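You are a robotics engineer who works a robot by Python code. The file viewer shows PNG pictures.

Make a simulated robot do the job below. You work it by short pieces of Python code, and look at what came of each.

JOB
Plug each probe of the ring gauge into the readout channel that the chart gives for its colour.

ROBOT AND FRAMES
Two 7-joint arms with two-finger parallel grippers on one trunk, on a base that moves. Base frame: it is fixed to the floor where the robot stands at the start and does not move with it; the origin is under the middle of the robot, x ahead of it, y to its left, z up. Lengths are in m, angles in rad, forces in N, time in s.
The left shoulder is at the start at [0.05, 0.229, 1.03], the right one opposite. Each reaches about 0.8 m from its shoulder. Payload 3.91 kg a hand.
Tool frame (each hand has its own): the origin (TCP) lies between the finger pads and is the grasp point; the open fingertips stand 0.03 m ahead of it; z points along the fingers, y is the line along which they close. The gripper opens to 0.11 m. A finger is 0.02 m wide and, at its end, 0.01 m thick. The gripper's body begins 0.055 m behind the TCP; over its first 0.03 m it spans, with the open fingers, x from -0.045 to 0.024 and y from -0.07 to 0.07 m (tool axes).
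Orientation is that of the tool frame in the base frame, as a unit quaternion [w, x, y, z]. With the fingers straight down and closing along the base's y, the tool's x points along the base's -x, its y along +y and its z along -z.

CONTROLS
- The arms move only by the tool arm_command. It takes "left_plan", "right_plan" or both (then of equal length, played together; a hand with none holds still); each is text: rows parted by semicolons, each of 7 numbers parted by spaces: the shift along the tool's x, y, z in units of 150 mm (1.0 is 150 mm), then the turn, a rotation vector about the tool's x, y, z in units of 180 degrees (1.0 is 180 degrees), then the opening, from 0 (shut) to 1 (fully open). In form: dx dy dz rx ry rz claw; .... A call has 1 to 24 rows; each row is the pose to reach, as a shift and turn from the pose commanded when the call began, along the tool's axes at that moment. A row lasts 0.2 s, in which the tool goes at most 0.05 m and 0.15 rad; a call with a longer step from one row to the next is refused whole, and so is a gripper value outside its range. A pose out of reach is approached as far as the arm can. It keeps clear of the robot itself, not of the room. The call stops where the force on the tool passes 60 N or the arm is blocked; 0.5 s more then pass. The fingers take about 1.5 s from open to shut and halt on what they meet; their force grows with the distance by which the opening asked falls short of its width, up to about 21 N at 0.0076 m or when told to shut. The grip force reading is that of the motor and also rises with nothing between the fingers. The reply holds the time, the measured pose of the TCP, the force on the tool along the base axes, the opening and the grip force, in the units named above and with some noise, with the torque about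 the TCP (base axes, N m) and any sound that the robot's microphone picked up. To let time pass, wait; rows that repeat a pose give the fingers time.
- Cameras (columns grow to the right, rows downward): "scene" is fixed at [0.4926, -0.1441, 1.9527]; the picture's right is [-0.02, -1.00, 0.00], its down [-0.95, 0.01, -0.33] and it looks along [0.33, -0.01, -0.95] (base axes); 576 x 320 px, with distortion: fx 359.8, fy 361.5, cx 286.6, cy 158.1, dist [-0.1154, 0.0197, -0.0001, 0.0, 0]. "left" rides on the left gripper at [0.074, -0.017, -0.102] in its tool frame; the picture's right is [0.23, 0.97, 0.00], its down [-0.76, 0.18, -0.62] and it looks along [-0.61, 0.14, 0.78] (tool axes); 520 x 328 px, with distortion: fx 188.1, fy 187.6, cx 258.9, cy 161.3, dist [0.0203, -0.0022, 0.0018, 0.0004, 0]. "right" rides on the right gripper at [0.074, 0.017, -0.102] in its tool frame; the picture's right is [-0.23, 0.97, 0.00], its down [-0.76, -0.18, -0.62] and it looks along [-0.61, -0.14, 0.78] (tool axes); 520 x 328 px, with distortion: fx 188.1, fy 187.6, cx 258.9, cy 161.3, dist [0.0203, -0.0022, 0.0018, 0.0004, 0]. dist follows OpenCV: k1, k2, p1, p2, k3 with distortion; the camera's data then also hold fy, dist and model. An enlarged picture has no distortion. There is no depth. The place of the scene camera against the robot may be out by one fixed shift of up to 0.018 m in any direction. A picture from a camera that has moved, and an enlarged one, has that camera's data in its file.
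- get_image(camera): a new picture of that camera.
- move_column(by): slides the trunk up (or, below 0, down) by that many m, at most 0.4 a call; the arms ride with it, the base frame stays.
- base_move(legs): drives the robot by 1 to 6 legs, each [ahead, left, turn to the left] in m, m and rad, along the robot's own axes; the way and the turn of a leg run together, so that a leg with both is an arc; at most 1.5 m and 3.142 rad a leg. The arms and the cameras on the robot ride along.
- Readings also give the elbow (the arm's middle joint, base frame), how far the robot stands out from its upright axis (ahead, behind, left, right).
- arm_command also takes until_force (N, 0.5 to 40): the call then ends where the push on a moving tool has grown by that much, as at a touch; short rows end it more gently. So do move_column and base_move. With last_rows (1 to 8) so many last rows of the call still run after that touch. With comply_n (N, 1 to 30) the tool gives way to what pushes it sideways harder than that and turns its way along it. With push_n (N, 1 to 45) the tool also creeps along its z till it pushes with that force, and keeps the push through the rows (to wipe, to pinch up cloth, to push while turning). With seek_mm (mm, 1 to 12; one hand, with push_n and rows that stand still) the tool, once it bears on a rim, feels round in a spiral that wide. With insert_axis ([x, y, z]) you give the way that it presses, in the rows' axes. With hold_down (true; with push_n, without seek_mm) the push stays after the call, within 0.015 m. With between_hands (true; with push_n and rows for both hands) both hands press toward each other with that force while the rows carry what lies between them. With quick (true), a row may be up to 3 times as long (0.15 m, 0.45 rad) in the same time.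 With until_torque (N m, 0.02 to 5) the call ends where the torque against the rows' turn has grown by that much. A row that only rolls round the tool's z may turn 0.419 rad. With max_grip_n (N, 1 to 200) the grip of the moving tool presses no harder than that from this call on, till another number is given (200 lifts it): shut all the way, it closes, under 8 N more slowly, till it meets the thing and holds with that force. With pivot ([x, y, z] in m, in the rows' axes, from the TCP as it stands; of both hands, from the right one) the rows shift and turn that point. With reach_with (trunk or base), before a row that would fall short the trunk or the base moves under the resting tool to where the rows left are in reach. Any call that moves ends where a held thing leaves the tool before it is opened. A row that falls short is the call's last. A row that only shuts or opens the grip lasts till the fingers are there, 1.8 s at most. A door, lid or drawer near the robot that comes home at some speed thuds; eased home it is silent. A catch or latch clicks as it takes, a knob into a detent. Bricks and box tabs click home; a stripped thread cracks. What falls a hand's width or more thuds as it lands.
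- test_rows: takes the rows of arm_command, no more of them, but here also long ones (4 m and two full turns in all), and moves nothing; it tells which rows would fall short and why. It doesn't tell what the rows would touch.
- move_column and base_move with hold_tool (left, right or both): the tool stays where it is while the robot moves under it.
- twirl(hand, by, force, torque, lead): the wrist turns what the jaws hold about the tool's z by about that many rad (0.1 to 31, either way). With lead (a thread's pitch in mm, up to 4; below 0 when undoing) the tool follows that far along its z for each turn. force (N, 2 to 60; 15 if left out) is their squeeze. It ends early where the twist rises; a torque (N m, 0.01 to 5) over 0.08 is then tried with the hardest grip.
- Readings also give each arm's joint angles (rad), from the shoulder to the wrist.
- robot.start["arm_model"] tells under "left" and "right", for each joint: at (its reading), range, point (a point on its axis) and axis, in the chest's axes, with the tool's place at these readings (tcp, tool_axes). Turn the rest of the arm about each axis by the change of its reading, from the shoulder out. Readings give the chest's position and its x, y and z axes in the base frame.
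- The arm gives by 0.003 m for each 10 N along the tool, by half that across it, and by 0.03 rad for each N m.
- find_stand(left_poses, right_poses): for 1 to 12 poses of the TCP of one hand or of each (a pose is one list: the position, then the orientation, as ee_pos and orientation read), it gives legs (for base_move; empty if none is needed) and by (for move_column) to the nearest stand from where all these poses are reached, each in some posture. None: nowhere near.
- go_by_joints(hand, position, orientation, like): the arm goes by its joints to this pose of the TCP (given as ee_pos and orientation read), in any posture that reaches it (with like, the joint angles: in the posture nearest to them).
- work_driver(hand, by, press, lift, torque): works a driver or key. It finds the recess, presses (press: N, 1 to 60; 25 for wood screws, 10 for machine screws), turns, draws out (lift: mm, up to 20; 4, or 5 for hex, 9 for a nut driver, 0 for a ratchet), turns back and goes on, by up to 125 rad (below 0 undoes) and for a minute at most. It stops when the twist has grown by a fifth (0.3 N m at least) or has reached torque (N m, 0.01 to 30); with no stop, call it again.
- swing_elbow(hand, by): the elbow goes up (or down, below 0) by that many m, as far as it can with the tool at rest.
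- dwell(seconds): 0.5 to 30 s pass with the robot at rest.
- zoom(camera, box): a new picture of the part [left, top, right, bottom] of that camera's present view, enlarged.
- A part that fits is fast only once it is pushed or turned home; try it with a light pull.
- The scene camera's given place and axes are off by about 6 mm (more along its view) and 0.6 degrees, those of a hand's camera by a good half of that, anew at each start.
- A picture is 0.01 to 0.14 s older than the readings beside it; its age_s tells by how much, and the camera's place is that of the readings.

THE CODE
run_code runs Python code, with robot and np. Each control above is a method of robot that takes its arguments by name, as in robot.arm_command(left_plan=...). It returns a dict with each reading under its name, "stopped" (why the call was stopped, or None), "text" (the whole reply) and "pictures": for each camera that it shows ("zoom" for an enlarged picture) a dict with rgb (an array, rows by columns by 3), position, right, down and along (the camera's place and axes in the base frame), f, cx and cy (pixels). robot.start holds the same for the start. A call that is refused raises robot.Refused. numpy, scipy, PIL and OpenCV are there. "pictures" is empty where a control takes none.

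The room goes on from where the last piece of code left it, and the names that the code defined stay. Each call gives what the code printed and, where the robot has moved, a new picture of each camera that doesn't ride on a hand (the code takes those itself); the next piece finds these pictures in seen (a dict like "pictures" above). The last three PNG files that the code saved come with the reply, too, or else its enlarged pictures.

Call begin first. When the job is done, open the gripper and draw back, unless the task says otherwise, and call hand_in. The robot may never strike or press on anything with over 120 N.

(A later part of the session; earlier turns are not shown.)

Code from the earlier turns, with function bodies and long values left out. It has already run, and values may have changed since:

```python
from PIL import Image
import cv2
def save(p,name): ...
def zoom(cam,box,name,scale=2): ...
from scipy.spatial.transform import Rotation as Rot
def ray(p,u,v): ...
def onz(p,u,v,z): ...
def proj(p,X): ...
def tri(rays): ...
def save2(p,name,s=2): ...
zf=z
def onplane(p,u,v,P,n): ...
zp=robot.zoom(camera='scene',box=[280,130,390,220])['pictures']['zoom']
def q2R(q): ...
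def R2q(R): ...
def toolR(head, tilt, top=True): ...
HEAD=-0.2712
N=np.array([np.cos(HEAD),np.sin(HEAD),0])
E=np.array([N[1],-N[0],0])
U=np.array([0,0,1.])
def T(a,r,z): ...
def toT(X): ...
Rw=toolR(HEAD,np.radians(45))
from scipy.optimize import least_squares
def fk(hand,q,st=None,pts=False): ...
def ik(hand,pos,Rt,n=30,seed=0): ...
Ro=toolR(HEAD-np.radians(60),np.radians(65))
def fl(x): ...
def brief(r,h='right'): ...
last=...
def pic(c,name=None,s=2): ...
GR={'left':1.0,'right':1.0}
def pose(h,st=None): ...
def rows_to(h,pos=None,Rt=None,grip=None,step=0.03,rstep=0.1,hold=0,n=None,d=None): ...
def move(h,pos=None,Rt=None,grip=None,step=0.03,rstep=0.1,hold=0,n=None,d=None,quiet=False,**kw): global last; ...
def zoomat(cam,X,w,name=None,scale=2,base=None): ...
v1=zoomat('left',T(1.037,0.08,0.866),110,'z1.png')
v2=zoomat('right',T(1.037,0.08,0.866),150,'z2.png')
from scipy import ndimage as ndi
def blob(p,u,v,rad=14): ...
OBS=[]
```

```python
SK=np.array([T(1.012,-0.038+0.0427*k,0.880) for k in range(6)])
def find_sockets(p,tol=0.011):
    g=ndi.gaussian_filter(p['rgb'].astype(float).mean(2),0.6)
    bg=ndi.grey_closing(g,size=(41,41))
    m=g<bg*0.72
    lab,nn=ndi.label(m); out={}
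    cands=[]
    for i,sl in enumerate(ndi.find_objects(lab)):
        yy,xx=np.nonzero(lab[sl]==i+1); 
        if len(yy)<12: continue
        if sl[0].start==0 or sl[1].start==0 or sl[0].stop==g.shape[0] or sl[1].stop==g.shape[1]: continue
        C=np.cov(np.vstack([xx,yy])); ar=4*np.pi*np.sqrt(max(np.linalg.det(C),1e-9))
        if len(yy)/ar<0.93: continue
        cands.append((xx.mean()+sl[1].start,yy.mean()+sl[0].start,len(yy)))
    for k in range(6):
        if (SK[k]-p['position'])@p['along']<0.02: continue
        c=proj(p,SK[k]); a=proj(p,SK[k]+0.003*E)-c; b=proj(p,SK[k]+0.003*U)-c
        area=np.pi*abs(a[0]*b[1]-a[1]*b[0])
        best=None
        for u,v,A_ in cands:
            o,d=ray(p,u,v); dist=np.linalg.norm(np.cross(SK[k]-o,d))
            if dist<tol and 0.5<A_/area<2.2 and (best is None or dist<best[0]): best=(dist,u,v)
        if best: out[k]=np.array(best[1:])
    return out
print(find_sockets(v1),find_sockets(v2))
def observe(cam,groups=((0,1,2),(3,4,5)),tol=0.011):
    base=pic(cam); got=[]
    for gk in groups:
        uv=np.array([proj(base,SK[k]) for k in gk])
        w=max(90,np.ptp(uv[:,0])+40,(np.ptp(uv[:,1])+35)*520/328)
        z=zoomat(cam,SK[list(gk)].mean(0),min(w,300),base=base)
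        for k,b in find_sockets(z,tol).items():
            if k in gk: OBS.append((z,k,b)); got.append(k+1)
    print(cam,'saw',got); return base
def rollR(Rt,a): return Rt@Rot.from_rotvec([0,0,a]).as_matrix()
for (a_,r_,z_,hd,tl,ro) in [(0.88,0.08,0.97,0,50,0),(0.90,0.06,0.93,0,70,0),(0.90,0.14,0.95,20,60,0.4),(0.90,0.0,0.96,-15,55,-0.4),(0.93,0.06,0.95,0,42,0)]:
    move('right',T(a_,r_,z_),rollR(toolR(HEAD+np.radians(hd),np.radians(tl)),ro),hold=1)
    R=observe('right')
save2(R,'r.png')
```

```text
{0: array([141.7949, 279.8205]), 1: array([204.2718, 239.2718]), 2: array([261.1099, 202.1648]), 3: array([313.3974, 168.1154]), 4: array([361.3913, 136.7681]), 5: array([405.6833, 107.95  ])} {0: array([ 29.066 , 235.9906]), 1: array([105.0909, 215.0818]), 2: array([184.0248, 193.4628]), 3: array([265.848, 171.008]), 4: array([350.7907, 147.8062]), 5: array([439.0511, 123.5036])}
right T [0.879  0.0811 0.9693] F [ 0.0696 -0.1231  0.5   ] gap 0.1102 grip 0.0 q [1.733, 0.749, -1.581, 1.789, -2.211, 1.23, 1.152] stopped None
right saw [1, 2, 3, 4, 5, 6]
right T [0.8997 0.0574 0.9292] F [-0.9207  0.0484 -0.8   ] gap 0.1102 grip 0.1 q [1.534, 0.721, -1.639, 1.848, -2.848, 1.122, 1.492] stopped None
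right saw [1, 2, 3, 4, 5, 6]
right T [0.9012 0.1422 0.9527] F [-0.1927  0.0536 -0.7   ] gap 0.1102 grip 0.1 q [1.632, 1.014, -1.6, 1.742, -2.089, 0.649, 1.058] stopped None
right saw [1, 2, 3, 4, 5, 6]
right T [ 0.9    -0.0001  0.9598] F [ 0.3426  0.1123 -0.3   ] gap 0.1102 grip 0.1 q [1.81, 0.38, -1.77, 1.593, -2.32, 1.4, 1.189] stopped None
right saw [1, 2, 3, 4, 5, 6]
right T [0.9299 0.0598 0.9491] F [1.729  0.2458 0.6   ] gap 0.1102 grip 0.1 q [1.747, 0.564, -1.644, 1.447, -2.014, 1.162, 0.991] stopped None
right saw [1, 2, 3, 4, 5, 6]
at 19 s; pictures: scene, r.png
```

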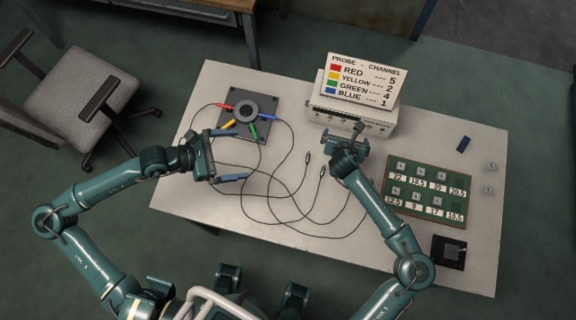

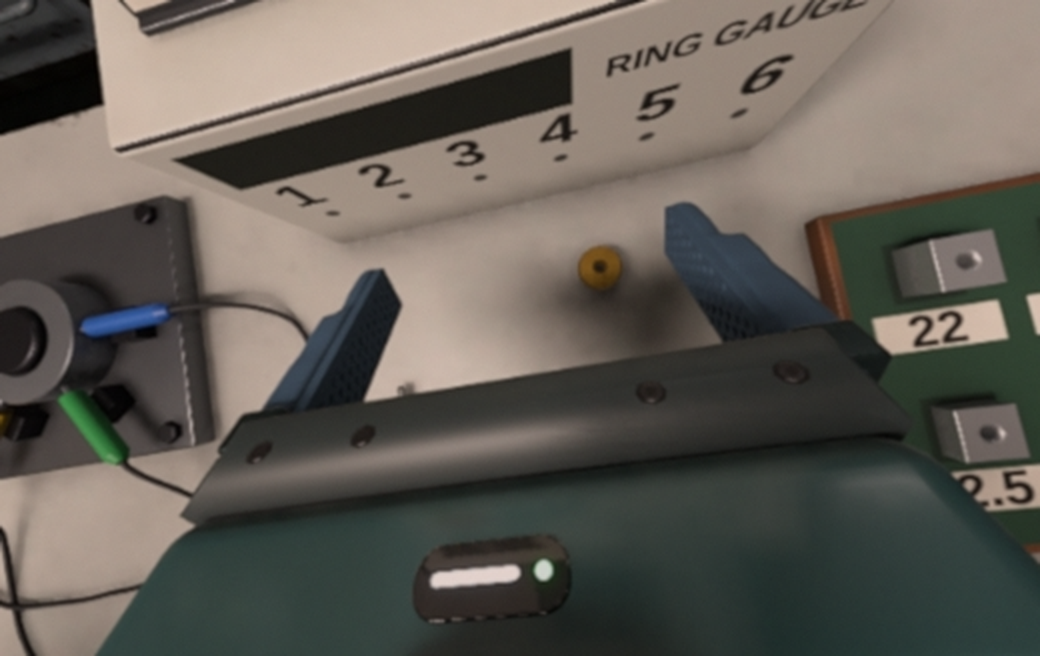

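```python
move('right',T(0.82,0.22,1.02),Rw,hold=1); R=observe('right')
for (a_,r_,z_,hd,tl,ro) in [(0.84,-0.12,1.02,-45,65,0),(0.89,-0.05,0.98,-20,60,0.3),(0.88,-0.10,0.98,-45,80,-0.2),(0.93,-0.14,0.99,-70,70,0)]:
    move('left',T(a_,r_,z_),rollR(toolR(HEAD+np.radians(hd),np.radians(tl)),ro),hold=1)
    L=observe('left')
save2(L,'l.png')
CAL={'left':np.zeros(6),'right':np.zeros(6),'scene':np.zeros(6)}
def cor(p,cal=None):
    c=(cal or CAL)[p['cam']]
    M=np.column_stack([p['right'],p['down'],p['along']])
    M2=M@Rot.from_rotvec(c[3:]).as_matrix()
    q=dict(p); q['position']=np.array(p['position'])+M@c[:3]; q['right'],q['down'],q['along']=M2.T
    return q
def fit():
    def unpack(x):
        cal={'left':x[0:6],'right':x[6:12],'scene':x[12:18]}
        sk=np.array([T(x[18]+x[21]*k*x[22],x[19]+k*x[21],x[20]) for k in range(6)])
        return cal,sk
    def res(x):
        cal,sk=unpack(x); o_=[]
        for p,k,b in OBS:
            o,d=ray(cor(p,cal),*b); v=sk[k]-o
            o_.append((v-(v@d)*d)/(0.0007+0.002*np.linalg.norm(v)))
        pr=np.r_[x[0:3]/0.003,x[3:6]/0.006,x[6:9]/0.003,x[9:12]/0.006,x[12:15]/0.015,x[15:18]/0.01]
        return np.r_[np.concatenate(o_)/2,pr]
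    s=least_squares(res,np.r_[np.zeros(18),1.012,-0.038,0.88,0.0427,0],x_scale=0.001)
    cal,sk=unpack(s.x); print(cal,s.x[18:]); print('sd',np.sqrt(np.diag(np.linalg.inv(s.jac.T@s.jac)))[18:])
    return cal,sk
CAL,SK=fit()
prev=None
for p,k,b in OBS:
    if k in(1,4):
        o,d=ray(cor(p),*b); v=SK[k]-o; print(p['cam'],k,toT(v-(v@d)*d)*1000)
```

```text
right T [0.8186 0.2187 1.0191] F [-0.3642 -0.9367  0.3   ] gap 0.1102 grip 0.1 q [1.918, 1.161, -1.578, 1.901, -1.878, 1.239, 0.785] stopped None
right saw [1, 2, 3, 4, 5, 6]
left T [ 0.8398 -0.1181  1.0195] F [ 0.1824  1.4024 -0.2   ] gap 0.1102 grip 0.1 q [2.032, 0.641, -1.927, 1.831, -2.011, 0.41, 0.869] stopped None
left saw [1, 2, 3, 4, 5, 6]
left T [ 0.8904 -0.0523  0.9795] F [ 0.1231  0.0696 -1.1   ] gap 0.1102 grip 0.0 q [1.958, 0.22, -1.925, 1.552, -2.257, 0.846, 1.126] stopped None
left saw [1, 2, 3, 4, 5, 6]
left T [ 0.8802 -0.0982  0.9795] F [ 0.3586 -0.2035 -0.3   ] gap 0.1102 grip 0.0 q [1.552, 0.614, -1.592, 1.719, -2.726, 0.354, 1.368] stopped None
left saw [1, 2, 3, 4, 5, 6]
left T [ 0.9284 -0.1411  0.9909] F [ 0.0855 -0.439   0.3   ] gap 0.1102 grip 0.2 q [2.025, 0.339, -2.44, 1.119, -2.538, -0.723, 1.421] stopped None
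left saw [1, 2, 3, 4, 5, 6]
{'left': array([-0.0003, -0.0004, -0.0033,  0.0072, -0.0009,  0.0013]), 'right': array([-0.0019,  0.0029,  0.001 , -0.0039, -0.0009, -0.0011]), 'scene': array([-0.0129,  0.0086,  0.0049, -0.0046, -0.0071, -0.0003])} [ 1.005  -0.0427  0.8884  0.0416  0.0054]
sd [0.0019 0.0017 0.0015 0.0003 0.0066]
left 1 [0.5872 0.0942 0.5884]
left 4 [0.5084 0.2465 0.7632]
right 1 [-0.4726 -0.5775 -0.0995]
right 4 [-0.1597 -1.2669 -0.0806]
scene 1 [-0.6424  0.475  -0.3043]
scene 4 [ 0.1582 -1.1548 -0.0656]
right 1 [ 0.4214 -0.354   0.4948]
right 4 [ 0.6999 -0.5403  0.4662]
right 1 [-0.5017 -1.1402 -0.0403]
right 4 [-0.0696 -0.5557 -0.2876]
right 1 [ 0.2087  0.2982 -0.1803]
right 4 [ 0.0196 -0.1445  0.0833]
right 1 [-0.4317  0.1501 -0.3079]
right 4 [-0.7356  0.8299  0.0979]
right 1 [ 0.1274  0.7343 -0.2408]
right 4 [0.0298 0.6274 0.1793]
right 1 [ 0.2529  0.7286 -0.4656]
right 4 [ 0.085   0.3711 -0.089 ]
left 1 [0.4937 0.9016 1.041 ]
left 4 [0.2391 0.8264 1.2029]
left 1 [-0.3776  0.1226 -0.2589]
left 4 [-0.4669  0.2592 -0.1369]
left 1 [-0.4151 -0.1982 -0.5884]
left 4 [-0.5441  0.0437 -0.4307]
left 1 [ 0.6706 -0.7582 -0.4999]
left 4 [ 0.5896 -0.3781 -0.3689]
at 28 s; pictures: scene, l.png
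```

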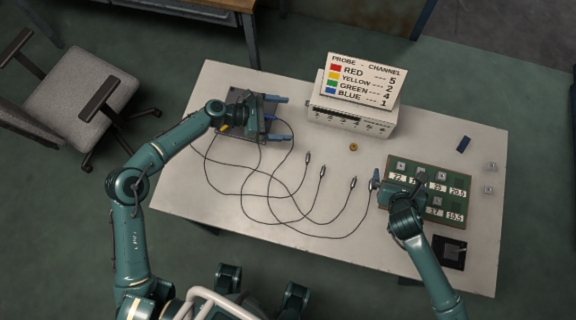

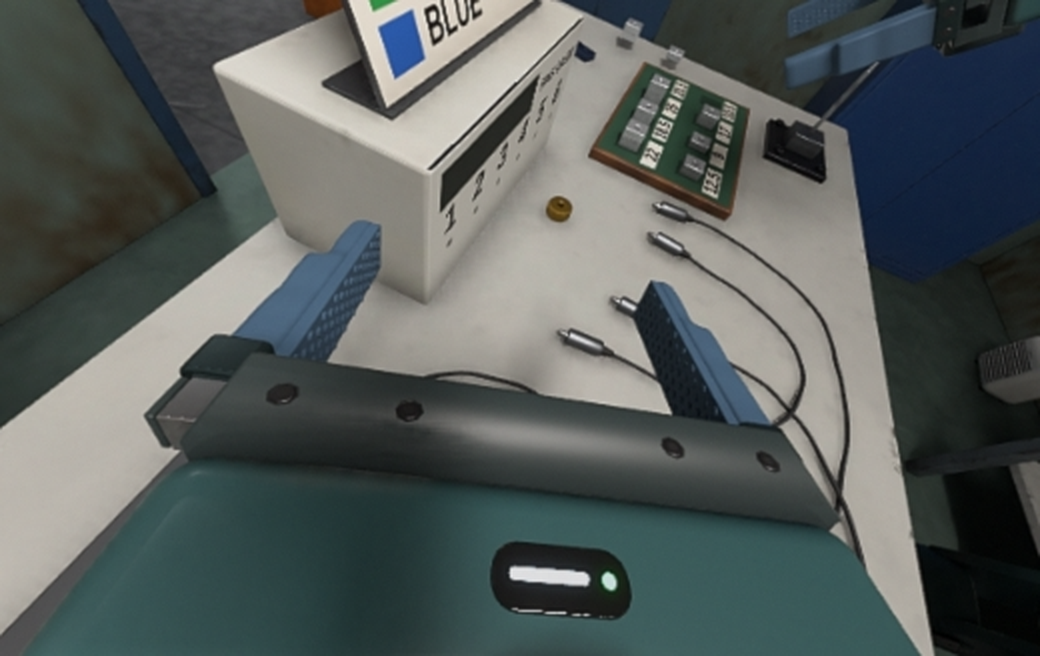

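```python
zp['cam']='scene'
ZT=0.843
PL={}
for nm,(a,b,c) in zip(['yellow','green','red','blue'],[((194,75),(192,86),(188,113)),((250,122),(247,132),(239,160)),((361,162),(357,172),(347,200)),((416,170),(416,181),(413,210))]):
    PL[nm]=[onz(cor(zp),*q,ZT+0.007) for q in (a,b,c)]
    print(nm,[toT(x) for x in PL[nm]])
print('table from scene',toT(onplane(cor(zf),60,143,SK[0],N)),toT(onplane(cor(zf),477,242,SK[0],N)))
move('left',T(0.90,-0.18,1.0),toolR(HEAD+np.radians(-75),np.radians(68)),hold=1)
c=(PL['yellow'][1]+PL['yellow'][2])/2
move('right',c+T(-0.025,0,0.09),Rw,grip=0.35,hold=2)
zl=zoomat('left',c,90,'z1.png'); zr=zoomat('right',c,90,'z2.png'); L=pic('left','l.png')
```

```text
yellow [array([ 0.902 , -0.0417,  0.85  ]), array([ 0.8912, -0.0409,  0.85  ]), array([ 0.8651, -0.0383,  0.85  ])]
green [array([0.8709, 0.018 , 0.85  ]), array([0.861 , 0.0175, 0.85  ]), array([0.8336, 0.0164, 0.85  ])]
red [array([0.8595, 0.1223, 0.85  ]), array([0.8495, 0.1207, 0.85  ]), array([0.822 , 0.1172, 0.85  ])]
blue [array([0.8646, 0.1712, 0.85  ]), array([0.8546, 0.173 , 0.85  ]), array([0.8279, 0.1753, 0.85  ])]
table from scene [ 1.005  -0.0714  0.8446] [1.005  0.1953 0.8449]
left T [ 0.9005 -0.1794  0.9977] F [-0.3318  0.2998 -0.2   ] gap 0.1102 grip 0.1 q [2.1, 0.442, -2.475, 1.204, -2.615, -0.834, 1.433] stopped None
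right T [ 0.8532 -0.0387  0.9408] F [-0.0428  0.2195 -0.3   ] gap 0.0383 grip 0.0 q [1.745, 0.435, -1.646, 1.724, -2.182, 1.349, 1.377] stopped None
at 31 s; pictures: scene, z1.png, z2.png, l.png
```

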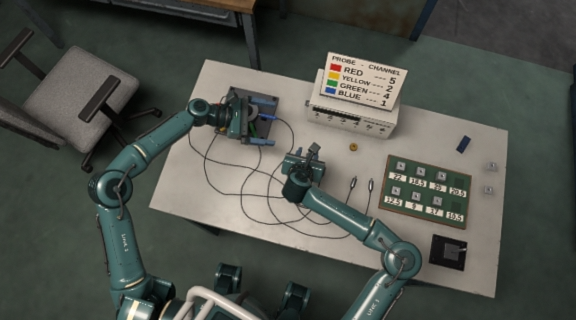

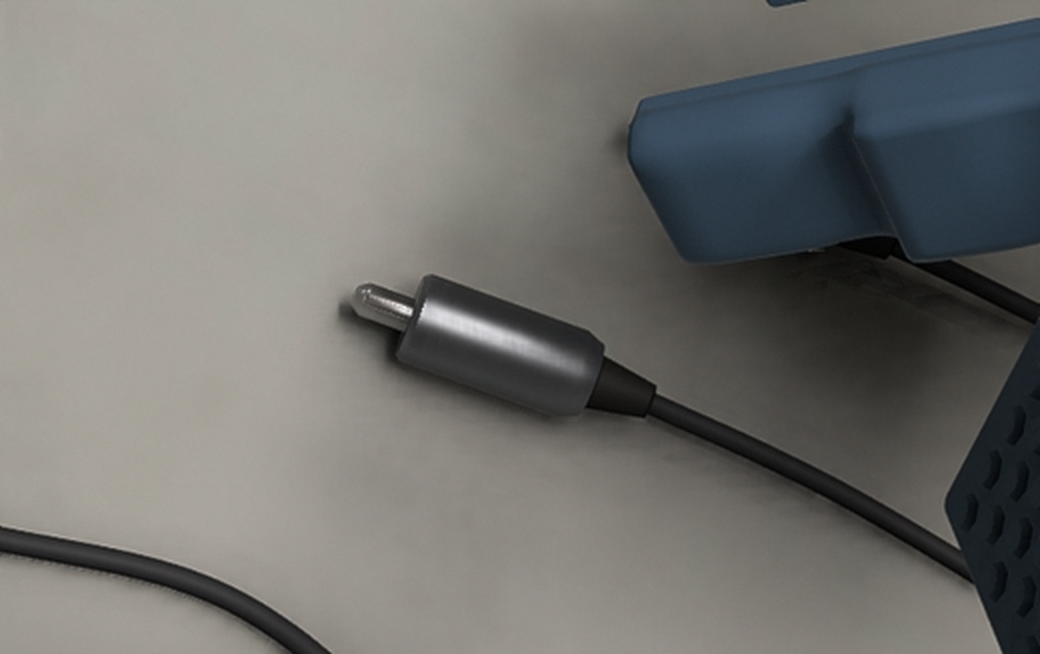

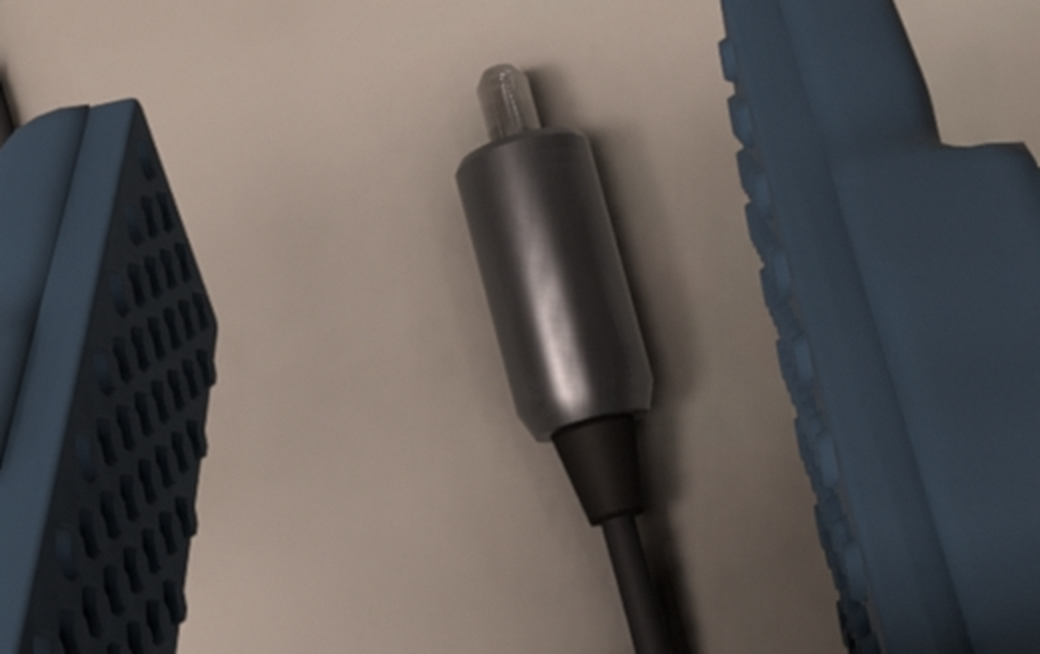

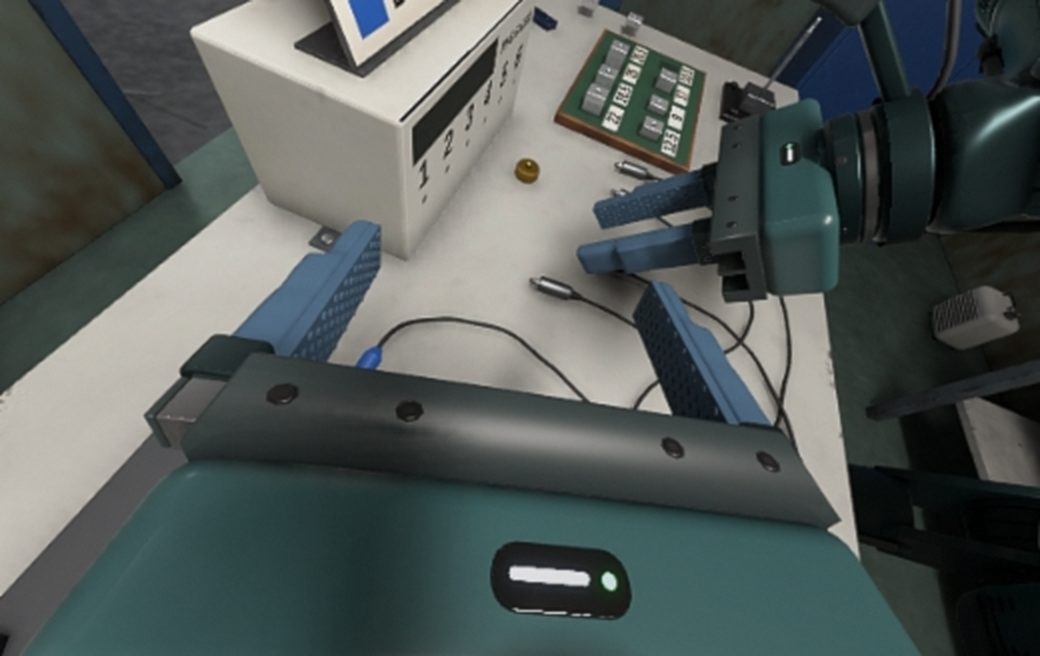

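```python
def R2(p,u,v): return ray(cor(p),u/2-0.25,v/2-0.25)
tip,e1=tri([R2(zl,354,298),R2(zr,499,66)]); tail,e2=tri([R2(zl,651,400),R2(zr,616,518)])
print(toT(tip),e1,toT(tail),e2,np.linalg.norm(tip-tail))
zc=(tip[2]+tail[2])/2
def Z2(p,u,v,z): return onz(cor(p),u/2-0.25,v/2-0.25,z)
for uv in [(457,178),(590,138),(520,420),(652,385),(485,120),(535,105),(537,438),(648,410)]: print(uv,toT(Z2(zr,*uv,zc)))
def overlay(p,pts,name,s=2,col=(255,0,0)):
    im=cv2.resize(p['rgb'],None,fx=s,fy=s,interpolation=cv2.INTER_CUBIC)
    for X in pts:
        u,v=proj(cor(p),X); cv2.drawMarker(im,(int(round((u+.5)*s-.5)),int(round((v+.5)*s-.5))),col,cv2.MARKER_CROSS,12,1)
    Image.fromarray(im).save(name)
p0,R0=pose('right')
pts=[p0+R0@np.array([x,y,0.03]) for x in(-.01,.01) for y in (-0.0192,0.0192)]
overlay(zl,pts,'z1.png'); overlay(zr,pts,'z2.png')
```

```text
[ 0.9041 -0.0403  0.8452] [0.0007343168509627467, 0.0007343168509627944] [ 0.8555 -0.0362  0.8464] [0.0009559238970965102, 0.0009559238970964531] 0.048792602252683885
(457, 178) [ 0.8923 -0.0467  0.8458]
(590, 138) [ 0.8937 -0.0325  0.8458]
(520, 420) [ 0.8662 -0.0445  0.8458]
(652, 385) [ 0.8673 -0.0307  0.8458]
(485, 120) [ 0.8978 -0.0429  0.8458]
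(535, 105) [ 0.8983 -0.0375  0.8458]
(537, 438) [ 0.8641 -0.043   0.8458]
(648, 410) [ 0.8648 -0.0315  0.8458]
at 31 s; pictures: z1.png, z2.png
```

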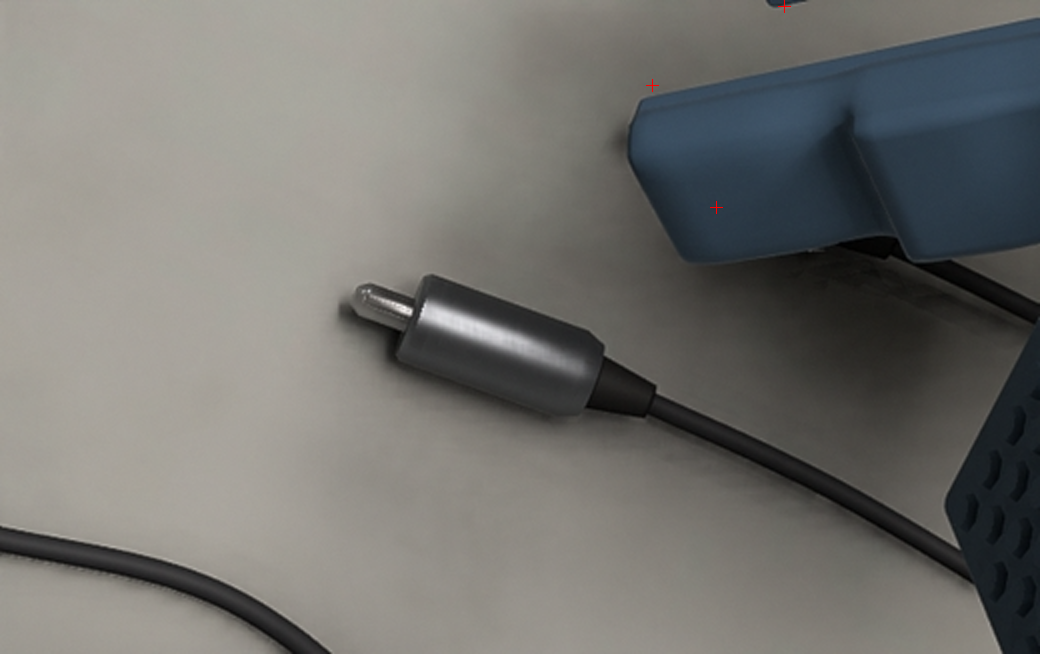

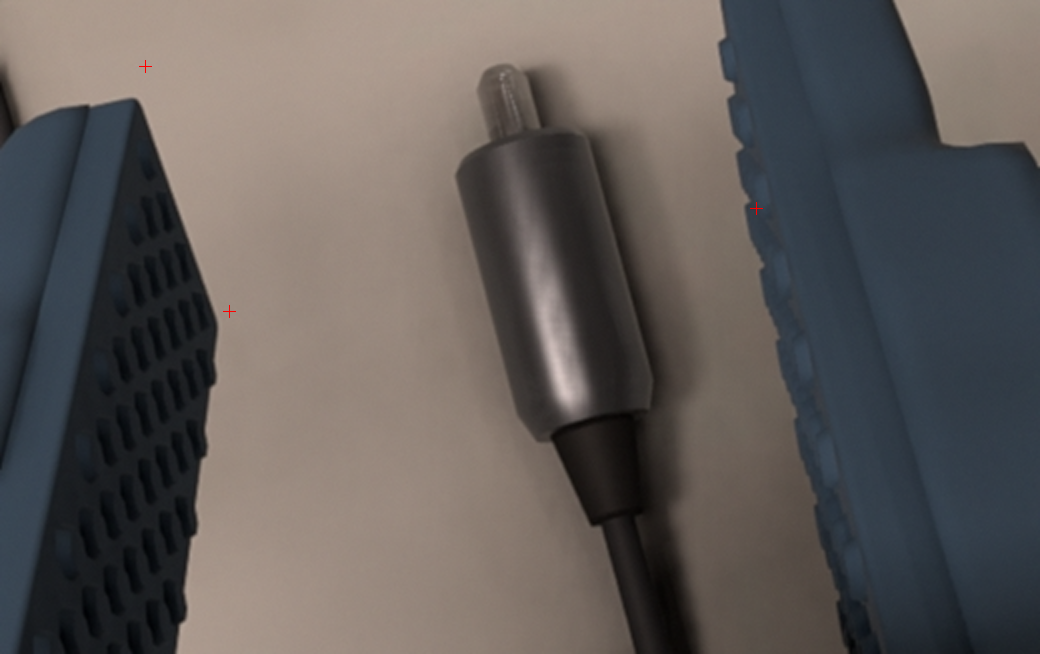

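```python
def grasp_pose(tip,tail,zt,back=0.0285,tilt=45):
    d=tip-tail; d[2]=0; d/=np.linalg.norm(d)
    Rt=toolR(np.arctan2(d[1],d[0]),np.radians(tilt))
    C=tip-back*d; C[2]=zt
    return C-Rt@np.array([-0.01,0,0.03]),Rt
gp,gR=grasp_pose(tip.copy(),tail.copy(),0.84)
print(toT(gp))
move('right',gp+U*0.02,gR,grip=0.28,step=0.02,hold=1)
move('right',gp+U*0.012,gR,hold=1)
zl=zoomat('left',c,90,'z1.png'); zr=zoomat('right',c,110,'z2.png')
```

```text
[ 0.8616 -0.0367  0.8683]
right T [ 0.8624 -0.035   0.8883] F [-0.2674  0.9047 -0.9   ] gap 0.0304 grip 0.0 q [1.667, 0.463, -1.712, 1.719, -2.267, 1.206, 1.347] stopped None
right T [ 0.8625 -0.0379  0.8798] F [-0.7708  0.2143  0.1   ] gap 0.0304 grip 0.0 q [1.651, 0.456, -1.717, 1.717, -2.285, 1.204, 1.361] stopped None
at 33 s; pictures: scene, z1.png, z2.png
```

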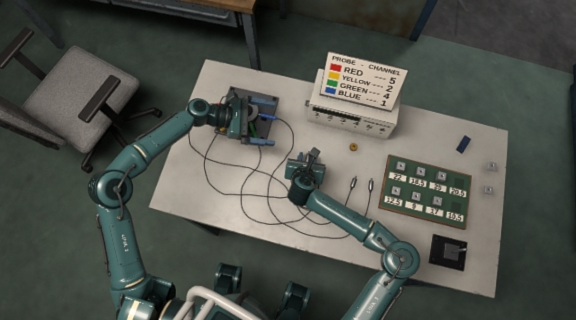

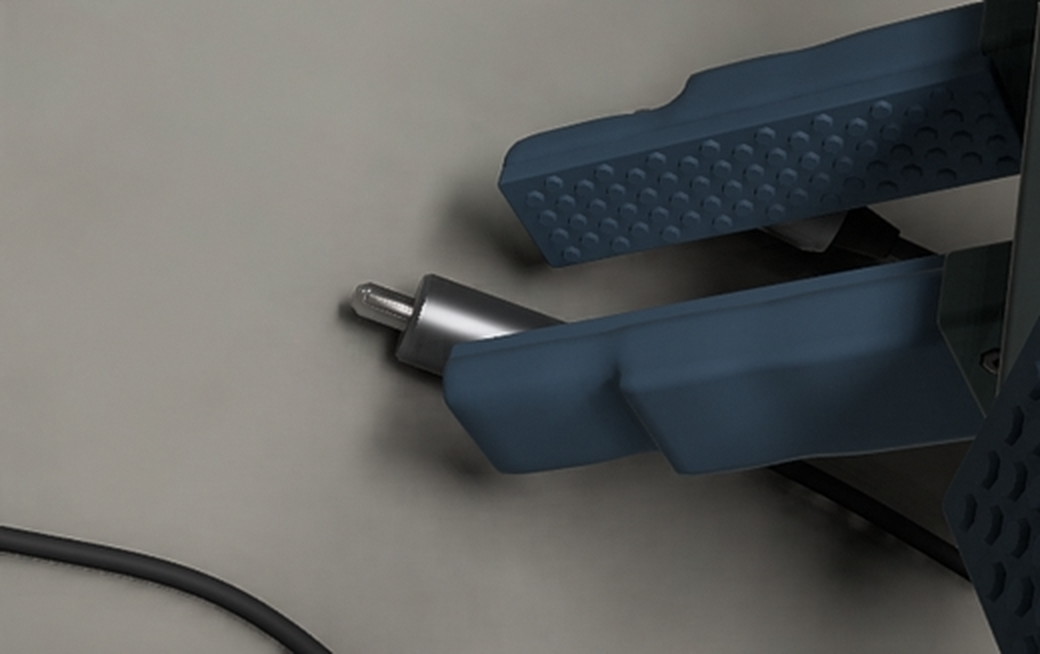

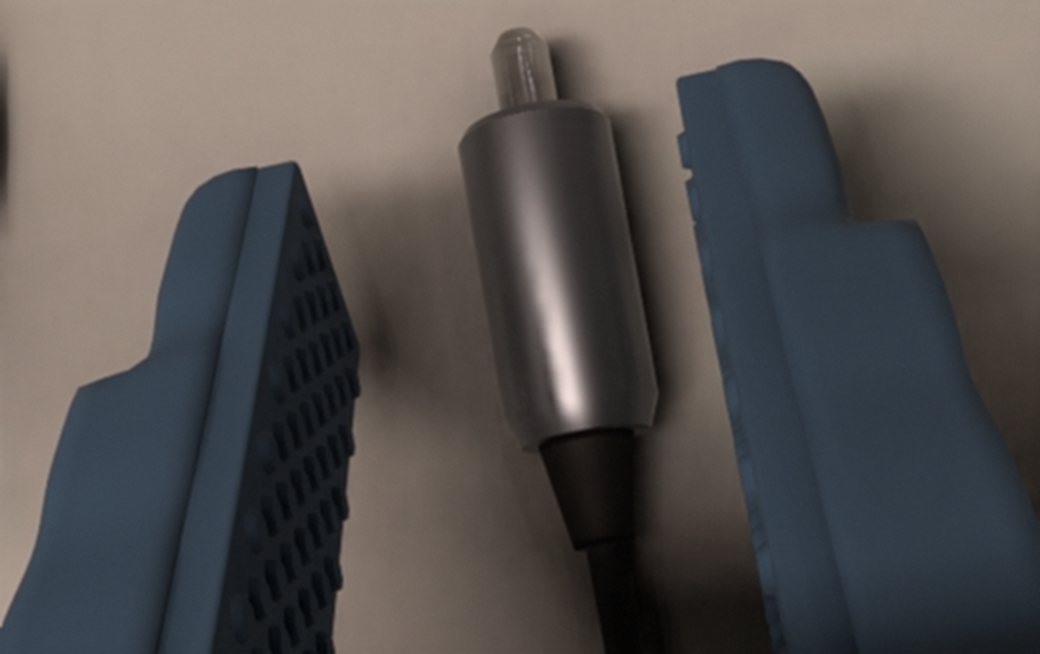

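```python
print('tip on z',toT(Z2(zr,517,29,0.846)),toT(Z2(zr,607,545,0.846)))
r=move('right',d=T(0,0.0005,-0.017),step=0.0015,until_force=3)
print(r['text'])
zl=zoomat('left',c,90,'z1.png'); zr=zoomat('right',c,110,'z2.png')
```

```text
tip on z [ 0.9036 -0.0406  0.846 ] [ 0.8551 -0.0363  0.846 ]
right T [ 0.8627 -0.0379  0.8686] F [-0.1607 -0.5781  0.1   ] gap 0.0304 grip 0.1 q [1.625, 0.457, -1.726, 1.716, -2.32, 1.19, 1.377] stopped stopped in row 12 (right hand): the force on the tool changed by as much as was asked; the commanded pose now lies on the row's line, as far along as the tool got
clock: 35.9
left_ee_pos: [0.9155, -0.0686, 0.9975]
left_orientation: [0.4, 0.585, -0.584, 0.396]
left_contact_force: [-0.3, 0.2, -0.2]
left_moment: [0.01, -0.01, -0.01]
left_finger_gap: 0.1102
left_grip_force: 0.0
left_joint angles: [2.098, 0.442, -2.475, 1.204, -2.615, -0.833, 1.431]
left_elbow: [0.6827, 0.2781, 1.1615]
right_ee_pos: [0.8413, -0.1946, 0.8686]
right_orientation: [0.037, 0.919, -0.087, 0.382]
right_contact_force: [0.0, 0.6, 0.1]
right_moment: [-0.03, 0.0, 0.0]
right_finger_gap: 0.0304
right_grip_force: 0.1
right_joint angles: [1.625, 0.457, -1.726, 1.716, -2.32, 1.19, 1.377]
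right_elbow: [0.5263, -0.4055, 1.0427]
right joints allow a turn about the tool's z of: [2.269, -4.887]
trunk travel left (down, up): [-0.25, 0.253]
robot x, y, heading: [0.2974, 0.0177, -0.276]
stands out: [0.692, 0.295, 0.423, 0.409]
chest position: [0.2957, 0.0222, 1.0302]
chest axes: [[0.9625, -0.2713, 0.0001], [0.2713, 0.9625, 0.0], [0.0, 0.0, 1.0]]
stopped in row 12 (right hand): the force on the tool changed by as much as was asked; the commanded pose now lies on the row's line, as far along as the tool got
at 36 s; pictures: scene, z1.png, z2.png
```

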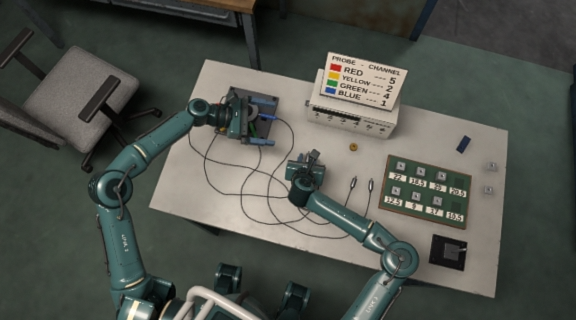

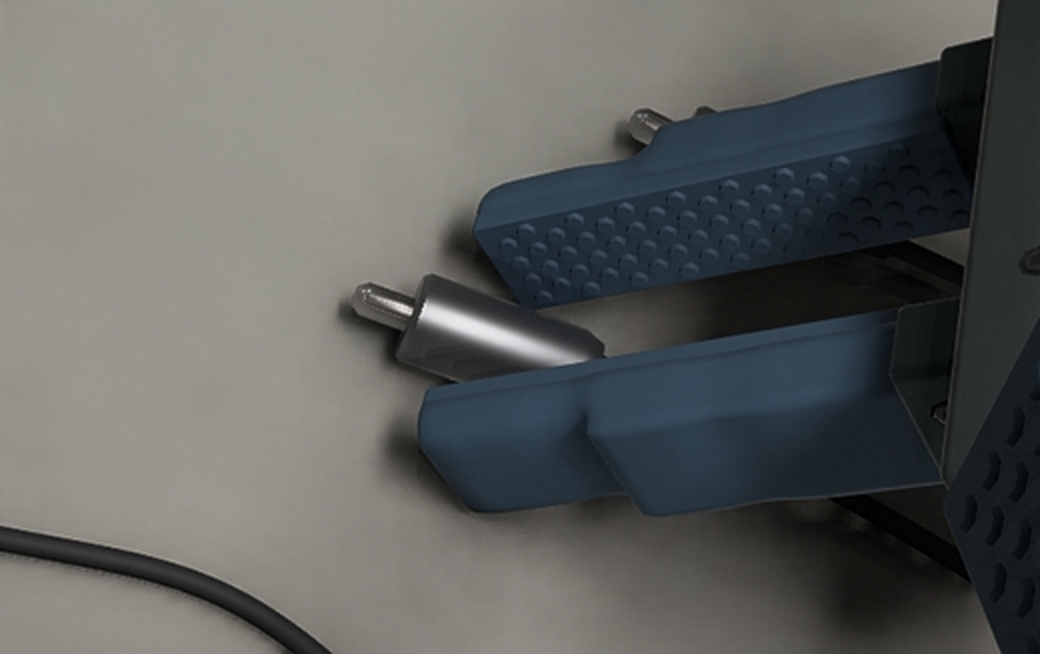

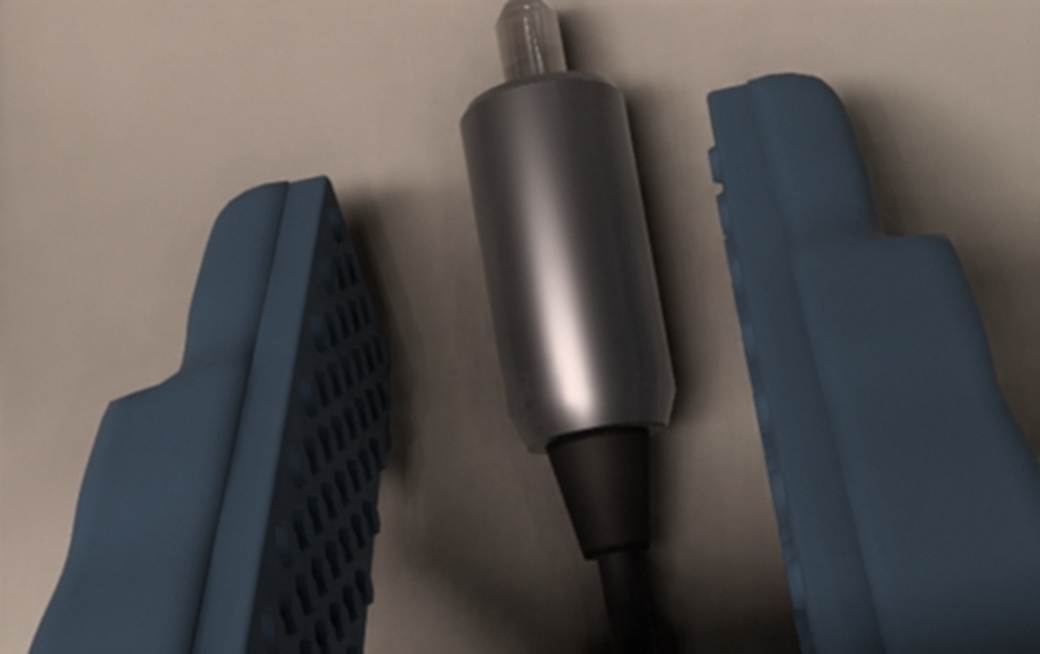

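```python
r=move('right',grip=0.16,hold=2)
r=move('right',grip=0.0,hold=3)
p0,R0=pose('right'); G0=(p0,R0)
zr0=zoomat('right',p0+R0@np.array([0,0,0.033]),130,'z1.png')
r=move('right',d=T(0,0,0.045),step=0.008,hold=2)
p0,R0=pose('right')
zr=zoomat('right',p0+R0@np.array([0,0,0.033]),130,'z2.png'); zl=zoomat('left',p0+R0@np.array([0,0,0.033]),90,'z3.png')
```

```text
right T [ 0.8626 -0.038   0.8686] F [ 0.3478 -0.6157  0.6   ] gap 0.0176 grip 0.5 q [1.625, 0.457, -1.726, 1.717, -2.32, 1.19, 1.377] stopped None
right T [ 0.8626 -0.038   0.8686] F [-0.0268 -0.0963 -0.1   ] gap 0.0131 grip 20.9 q [1.625, 0.457, -1.726, 1.717, -2.32, 1.19, 1.377] stopped None
right T [ 0.8627 -0.0383  0.9128] F [-0.3586  0.2035 -0.1   ] gap 0.0131 grip 21.4 q [1.693, 0.464, -1.669, 1.719, -2.227, 1.241, 1.314] stopped None
at 40 s; pictures: scene, z1.png, z2.png, z3.png
```

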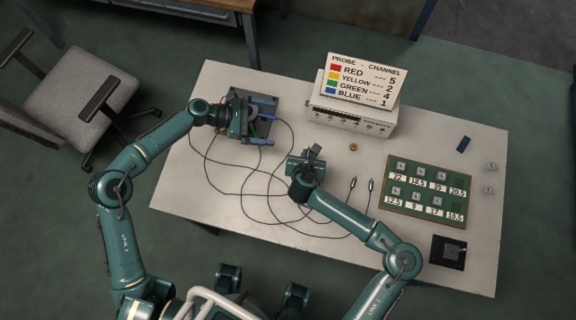

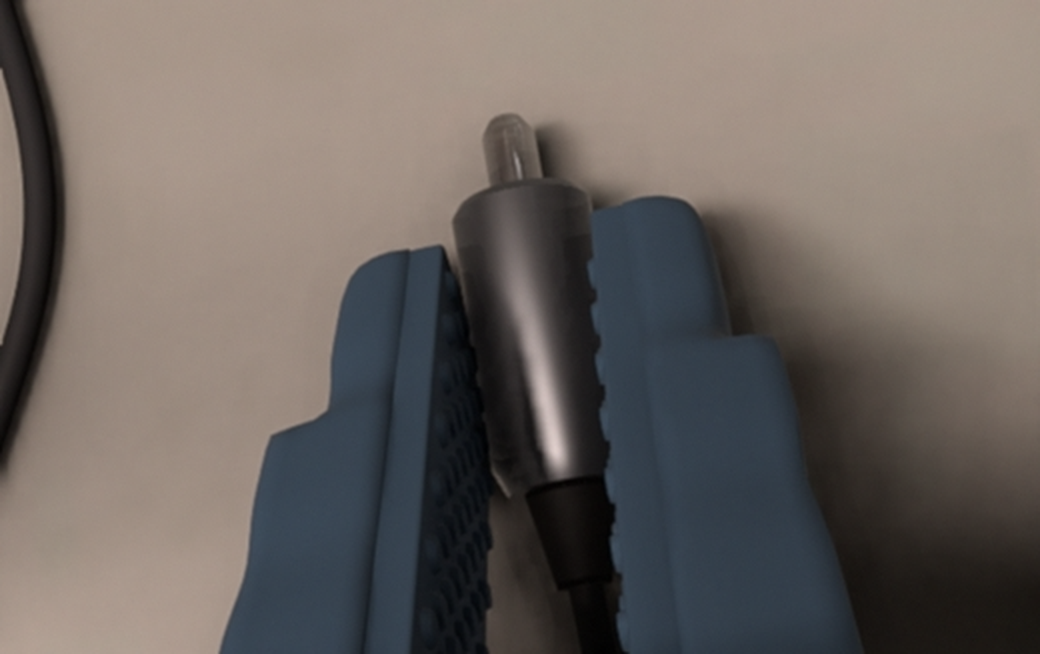

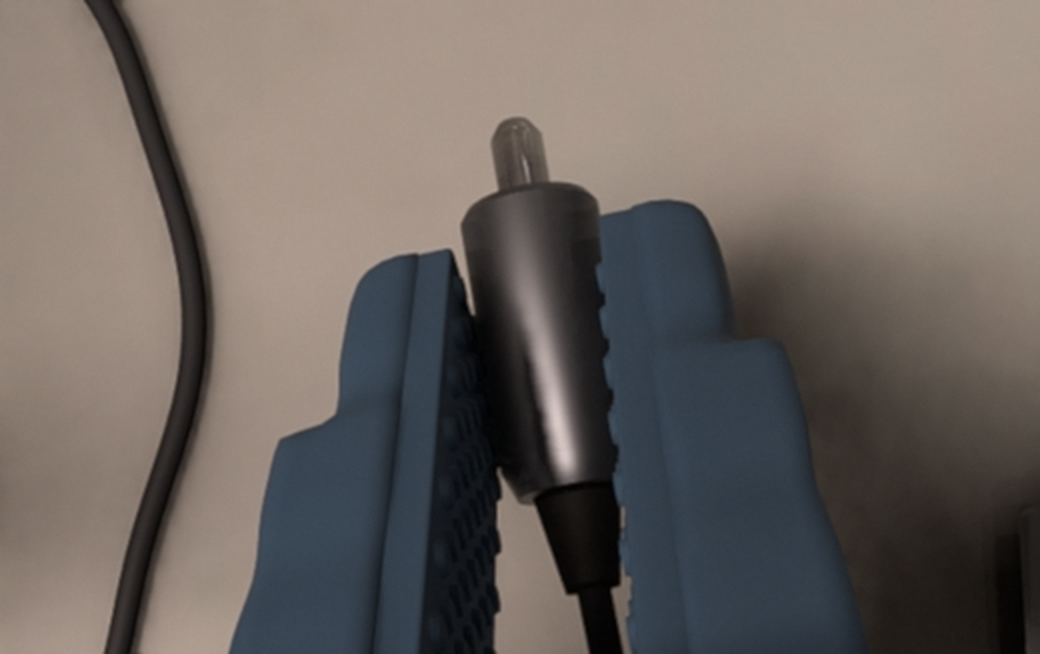

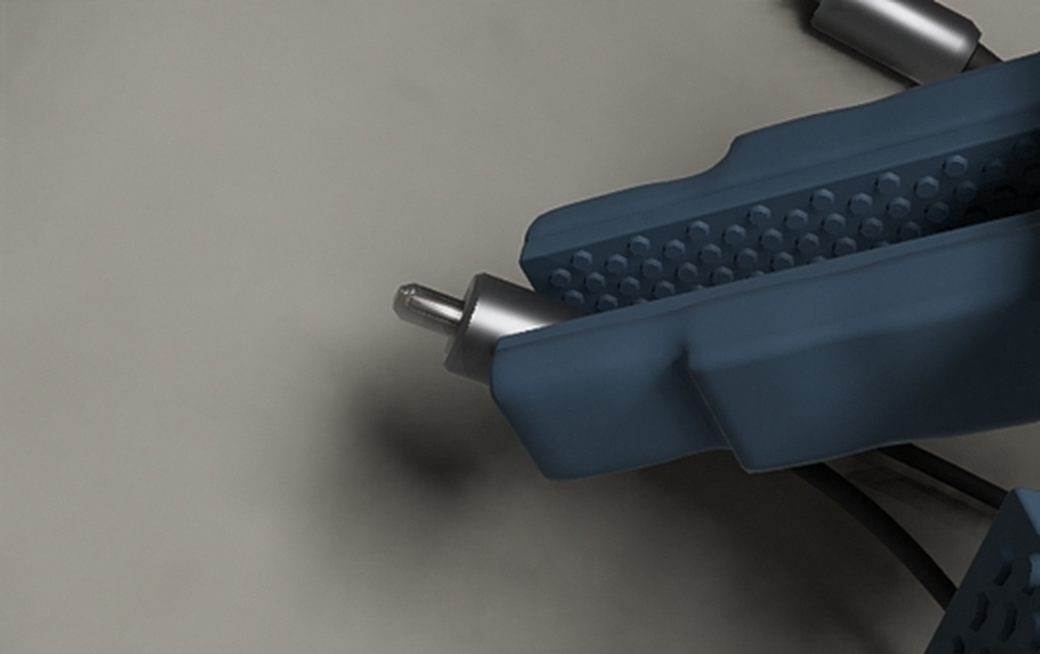

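```python
tipw,e1=tri([R2(zl,395,300),R2(zr,517,118)]); print(toT(tipw),e1)
p0,R0=pose('right'); TIP=R0.T@(tipw-p0); print('tip tool',TIP, 'from table',G0[1].T@(Z2(zr0,508,114,0.847)-G0[0]))
Rins=toolR(HEAD+0.003,np.radians(45))
def front(k,gap): return SK[k]-N*gap-Rins@TIP
move('right',front(1,0.03),Rins,step=0.015,hold=1)
move('right',front(1,0.007),Rins,step=0.006,hold=2)
def look(k,w=90):
    global zl,zr
    zr=zoomat('right',SK[k]-N*0.008,w,'z1.png'); zl=zoomat('left',SK[k]-N*0.008,w,'z2.png')
    print('sockets R',{a+1:b*2+.5 for a,b in find_sockets(cor(zr),0.005).items()},'L',{a+1:b*2+.5 for a,b in find_sockets(cor(zl),0.005).items()})
look(1)
```

```text
[ 0.9045 -0.0411  0.8895] [0.0002272749248274291, 0.00022727492482752716]
tip tool [0.0131 0.0006 0.0461] from table [ 0.0141 -0.0002  0.0448]
right T [ 0.9324 -0.0012  0.9107] F [-0.4441  0.6425 -0.1   ] gap 0.0131 grip 21.0 q [1.677, 0.428, -1.679, 1.435, -2.178, 1.134, 1.173] stopped None
right T [ 0.957  -0.0021  0.9125] F [ 0.3318 -0.2998 -0.1   ] gap 0.0131 grip 20.7 q [1.665, 0.372, -1.669, 1.295, -2.15, 1.091, 1.094] stopped None
sockets R {2: array([527.2562, 175.7219])} L {1: array([345.8077, 505.6209]), 2: array([477.6333, 334.1   ]), 3: array([592.2143, 184.0102]), 4: array([692.5253,  53.6139])}
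at 43 s; pictures: scene, z1.png, z2.png
```

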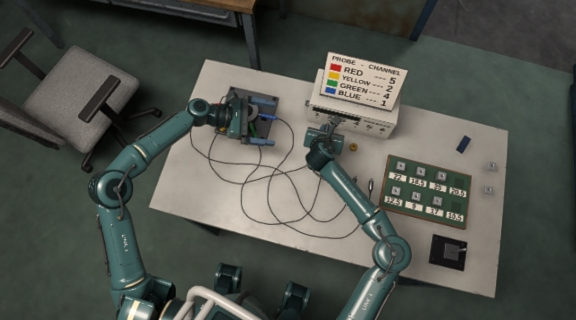

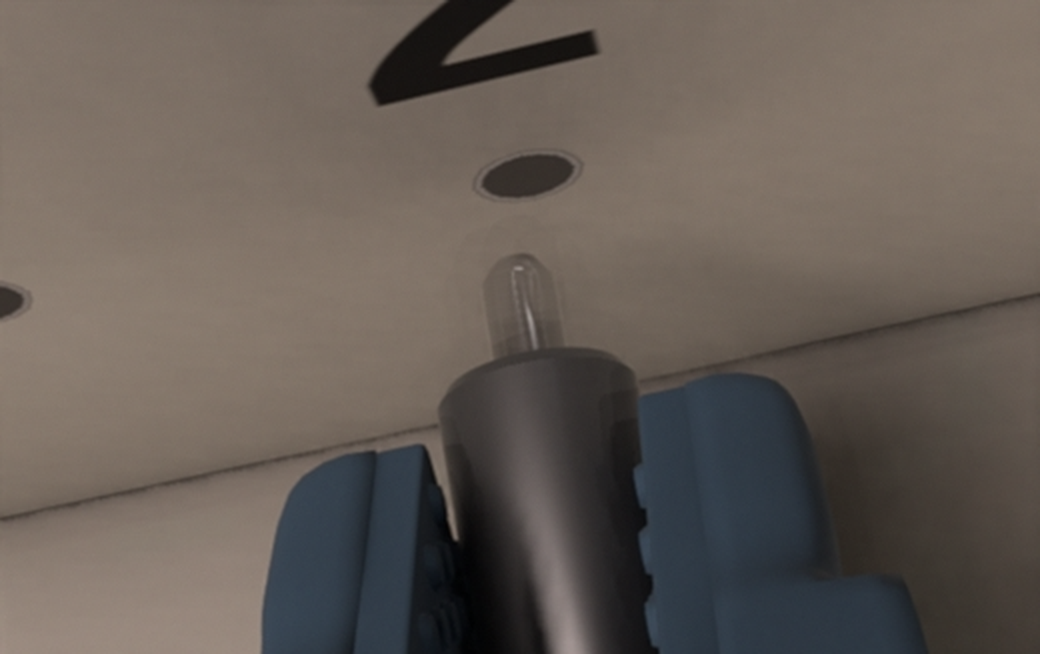

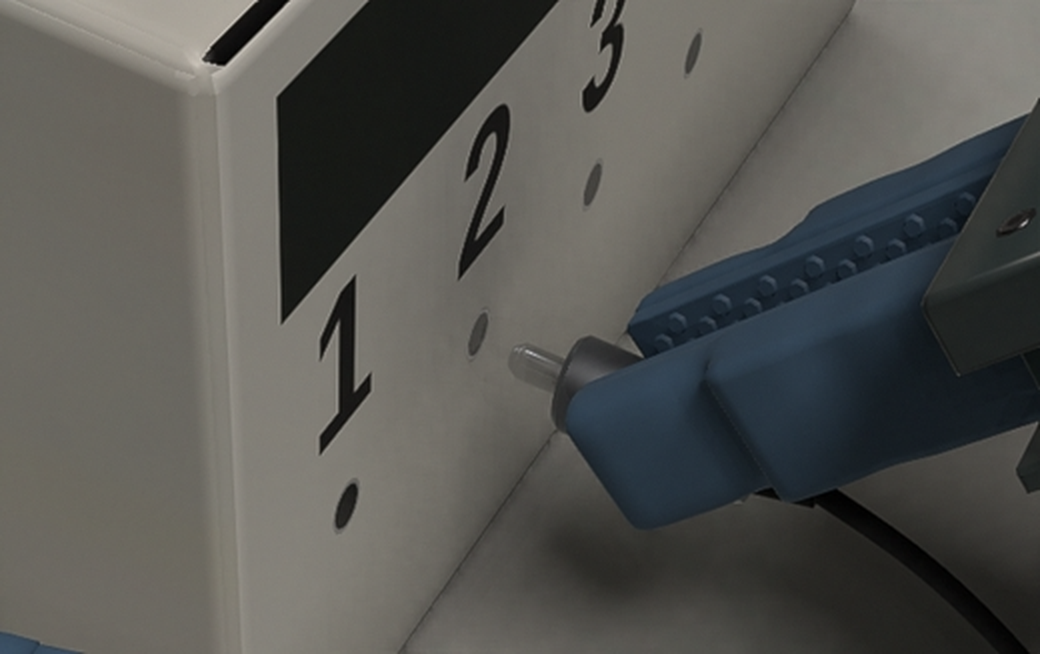

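```python
s,e1=tri([R2(zr,527.5,175.7),R2(zl,478,334)]); t,e2=tri([R2(zr,519,264),R2(zl,515,357)])
print(toT(s),e1,toT(t),e2,'delta mm',toT(s-t)*1000)
ax=[t+N*a for a in(-0.04,-0.02,-0.01,0,0.003,0.006)]
overlay(zr,ax,'z1.png'); overlay(zl,ax,'z2.png')
```

```text
[ 1.0047 -0.0015  0.889 ] [0.0003703679669877097, 0.0003703679669873014] [ 0.9982 -0.0031  0.8893] [0.00022751572657253496, 0.00022751572657279457] delta mm [ 6.4651  1.561  -0.297 ]
at 43 s; pictures: z1.png, z2.png
```

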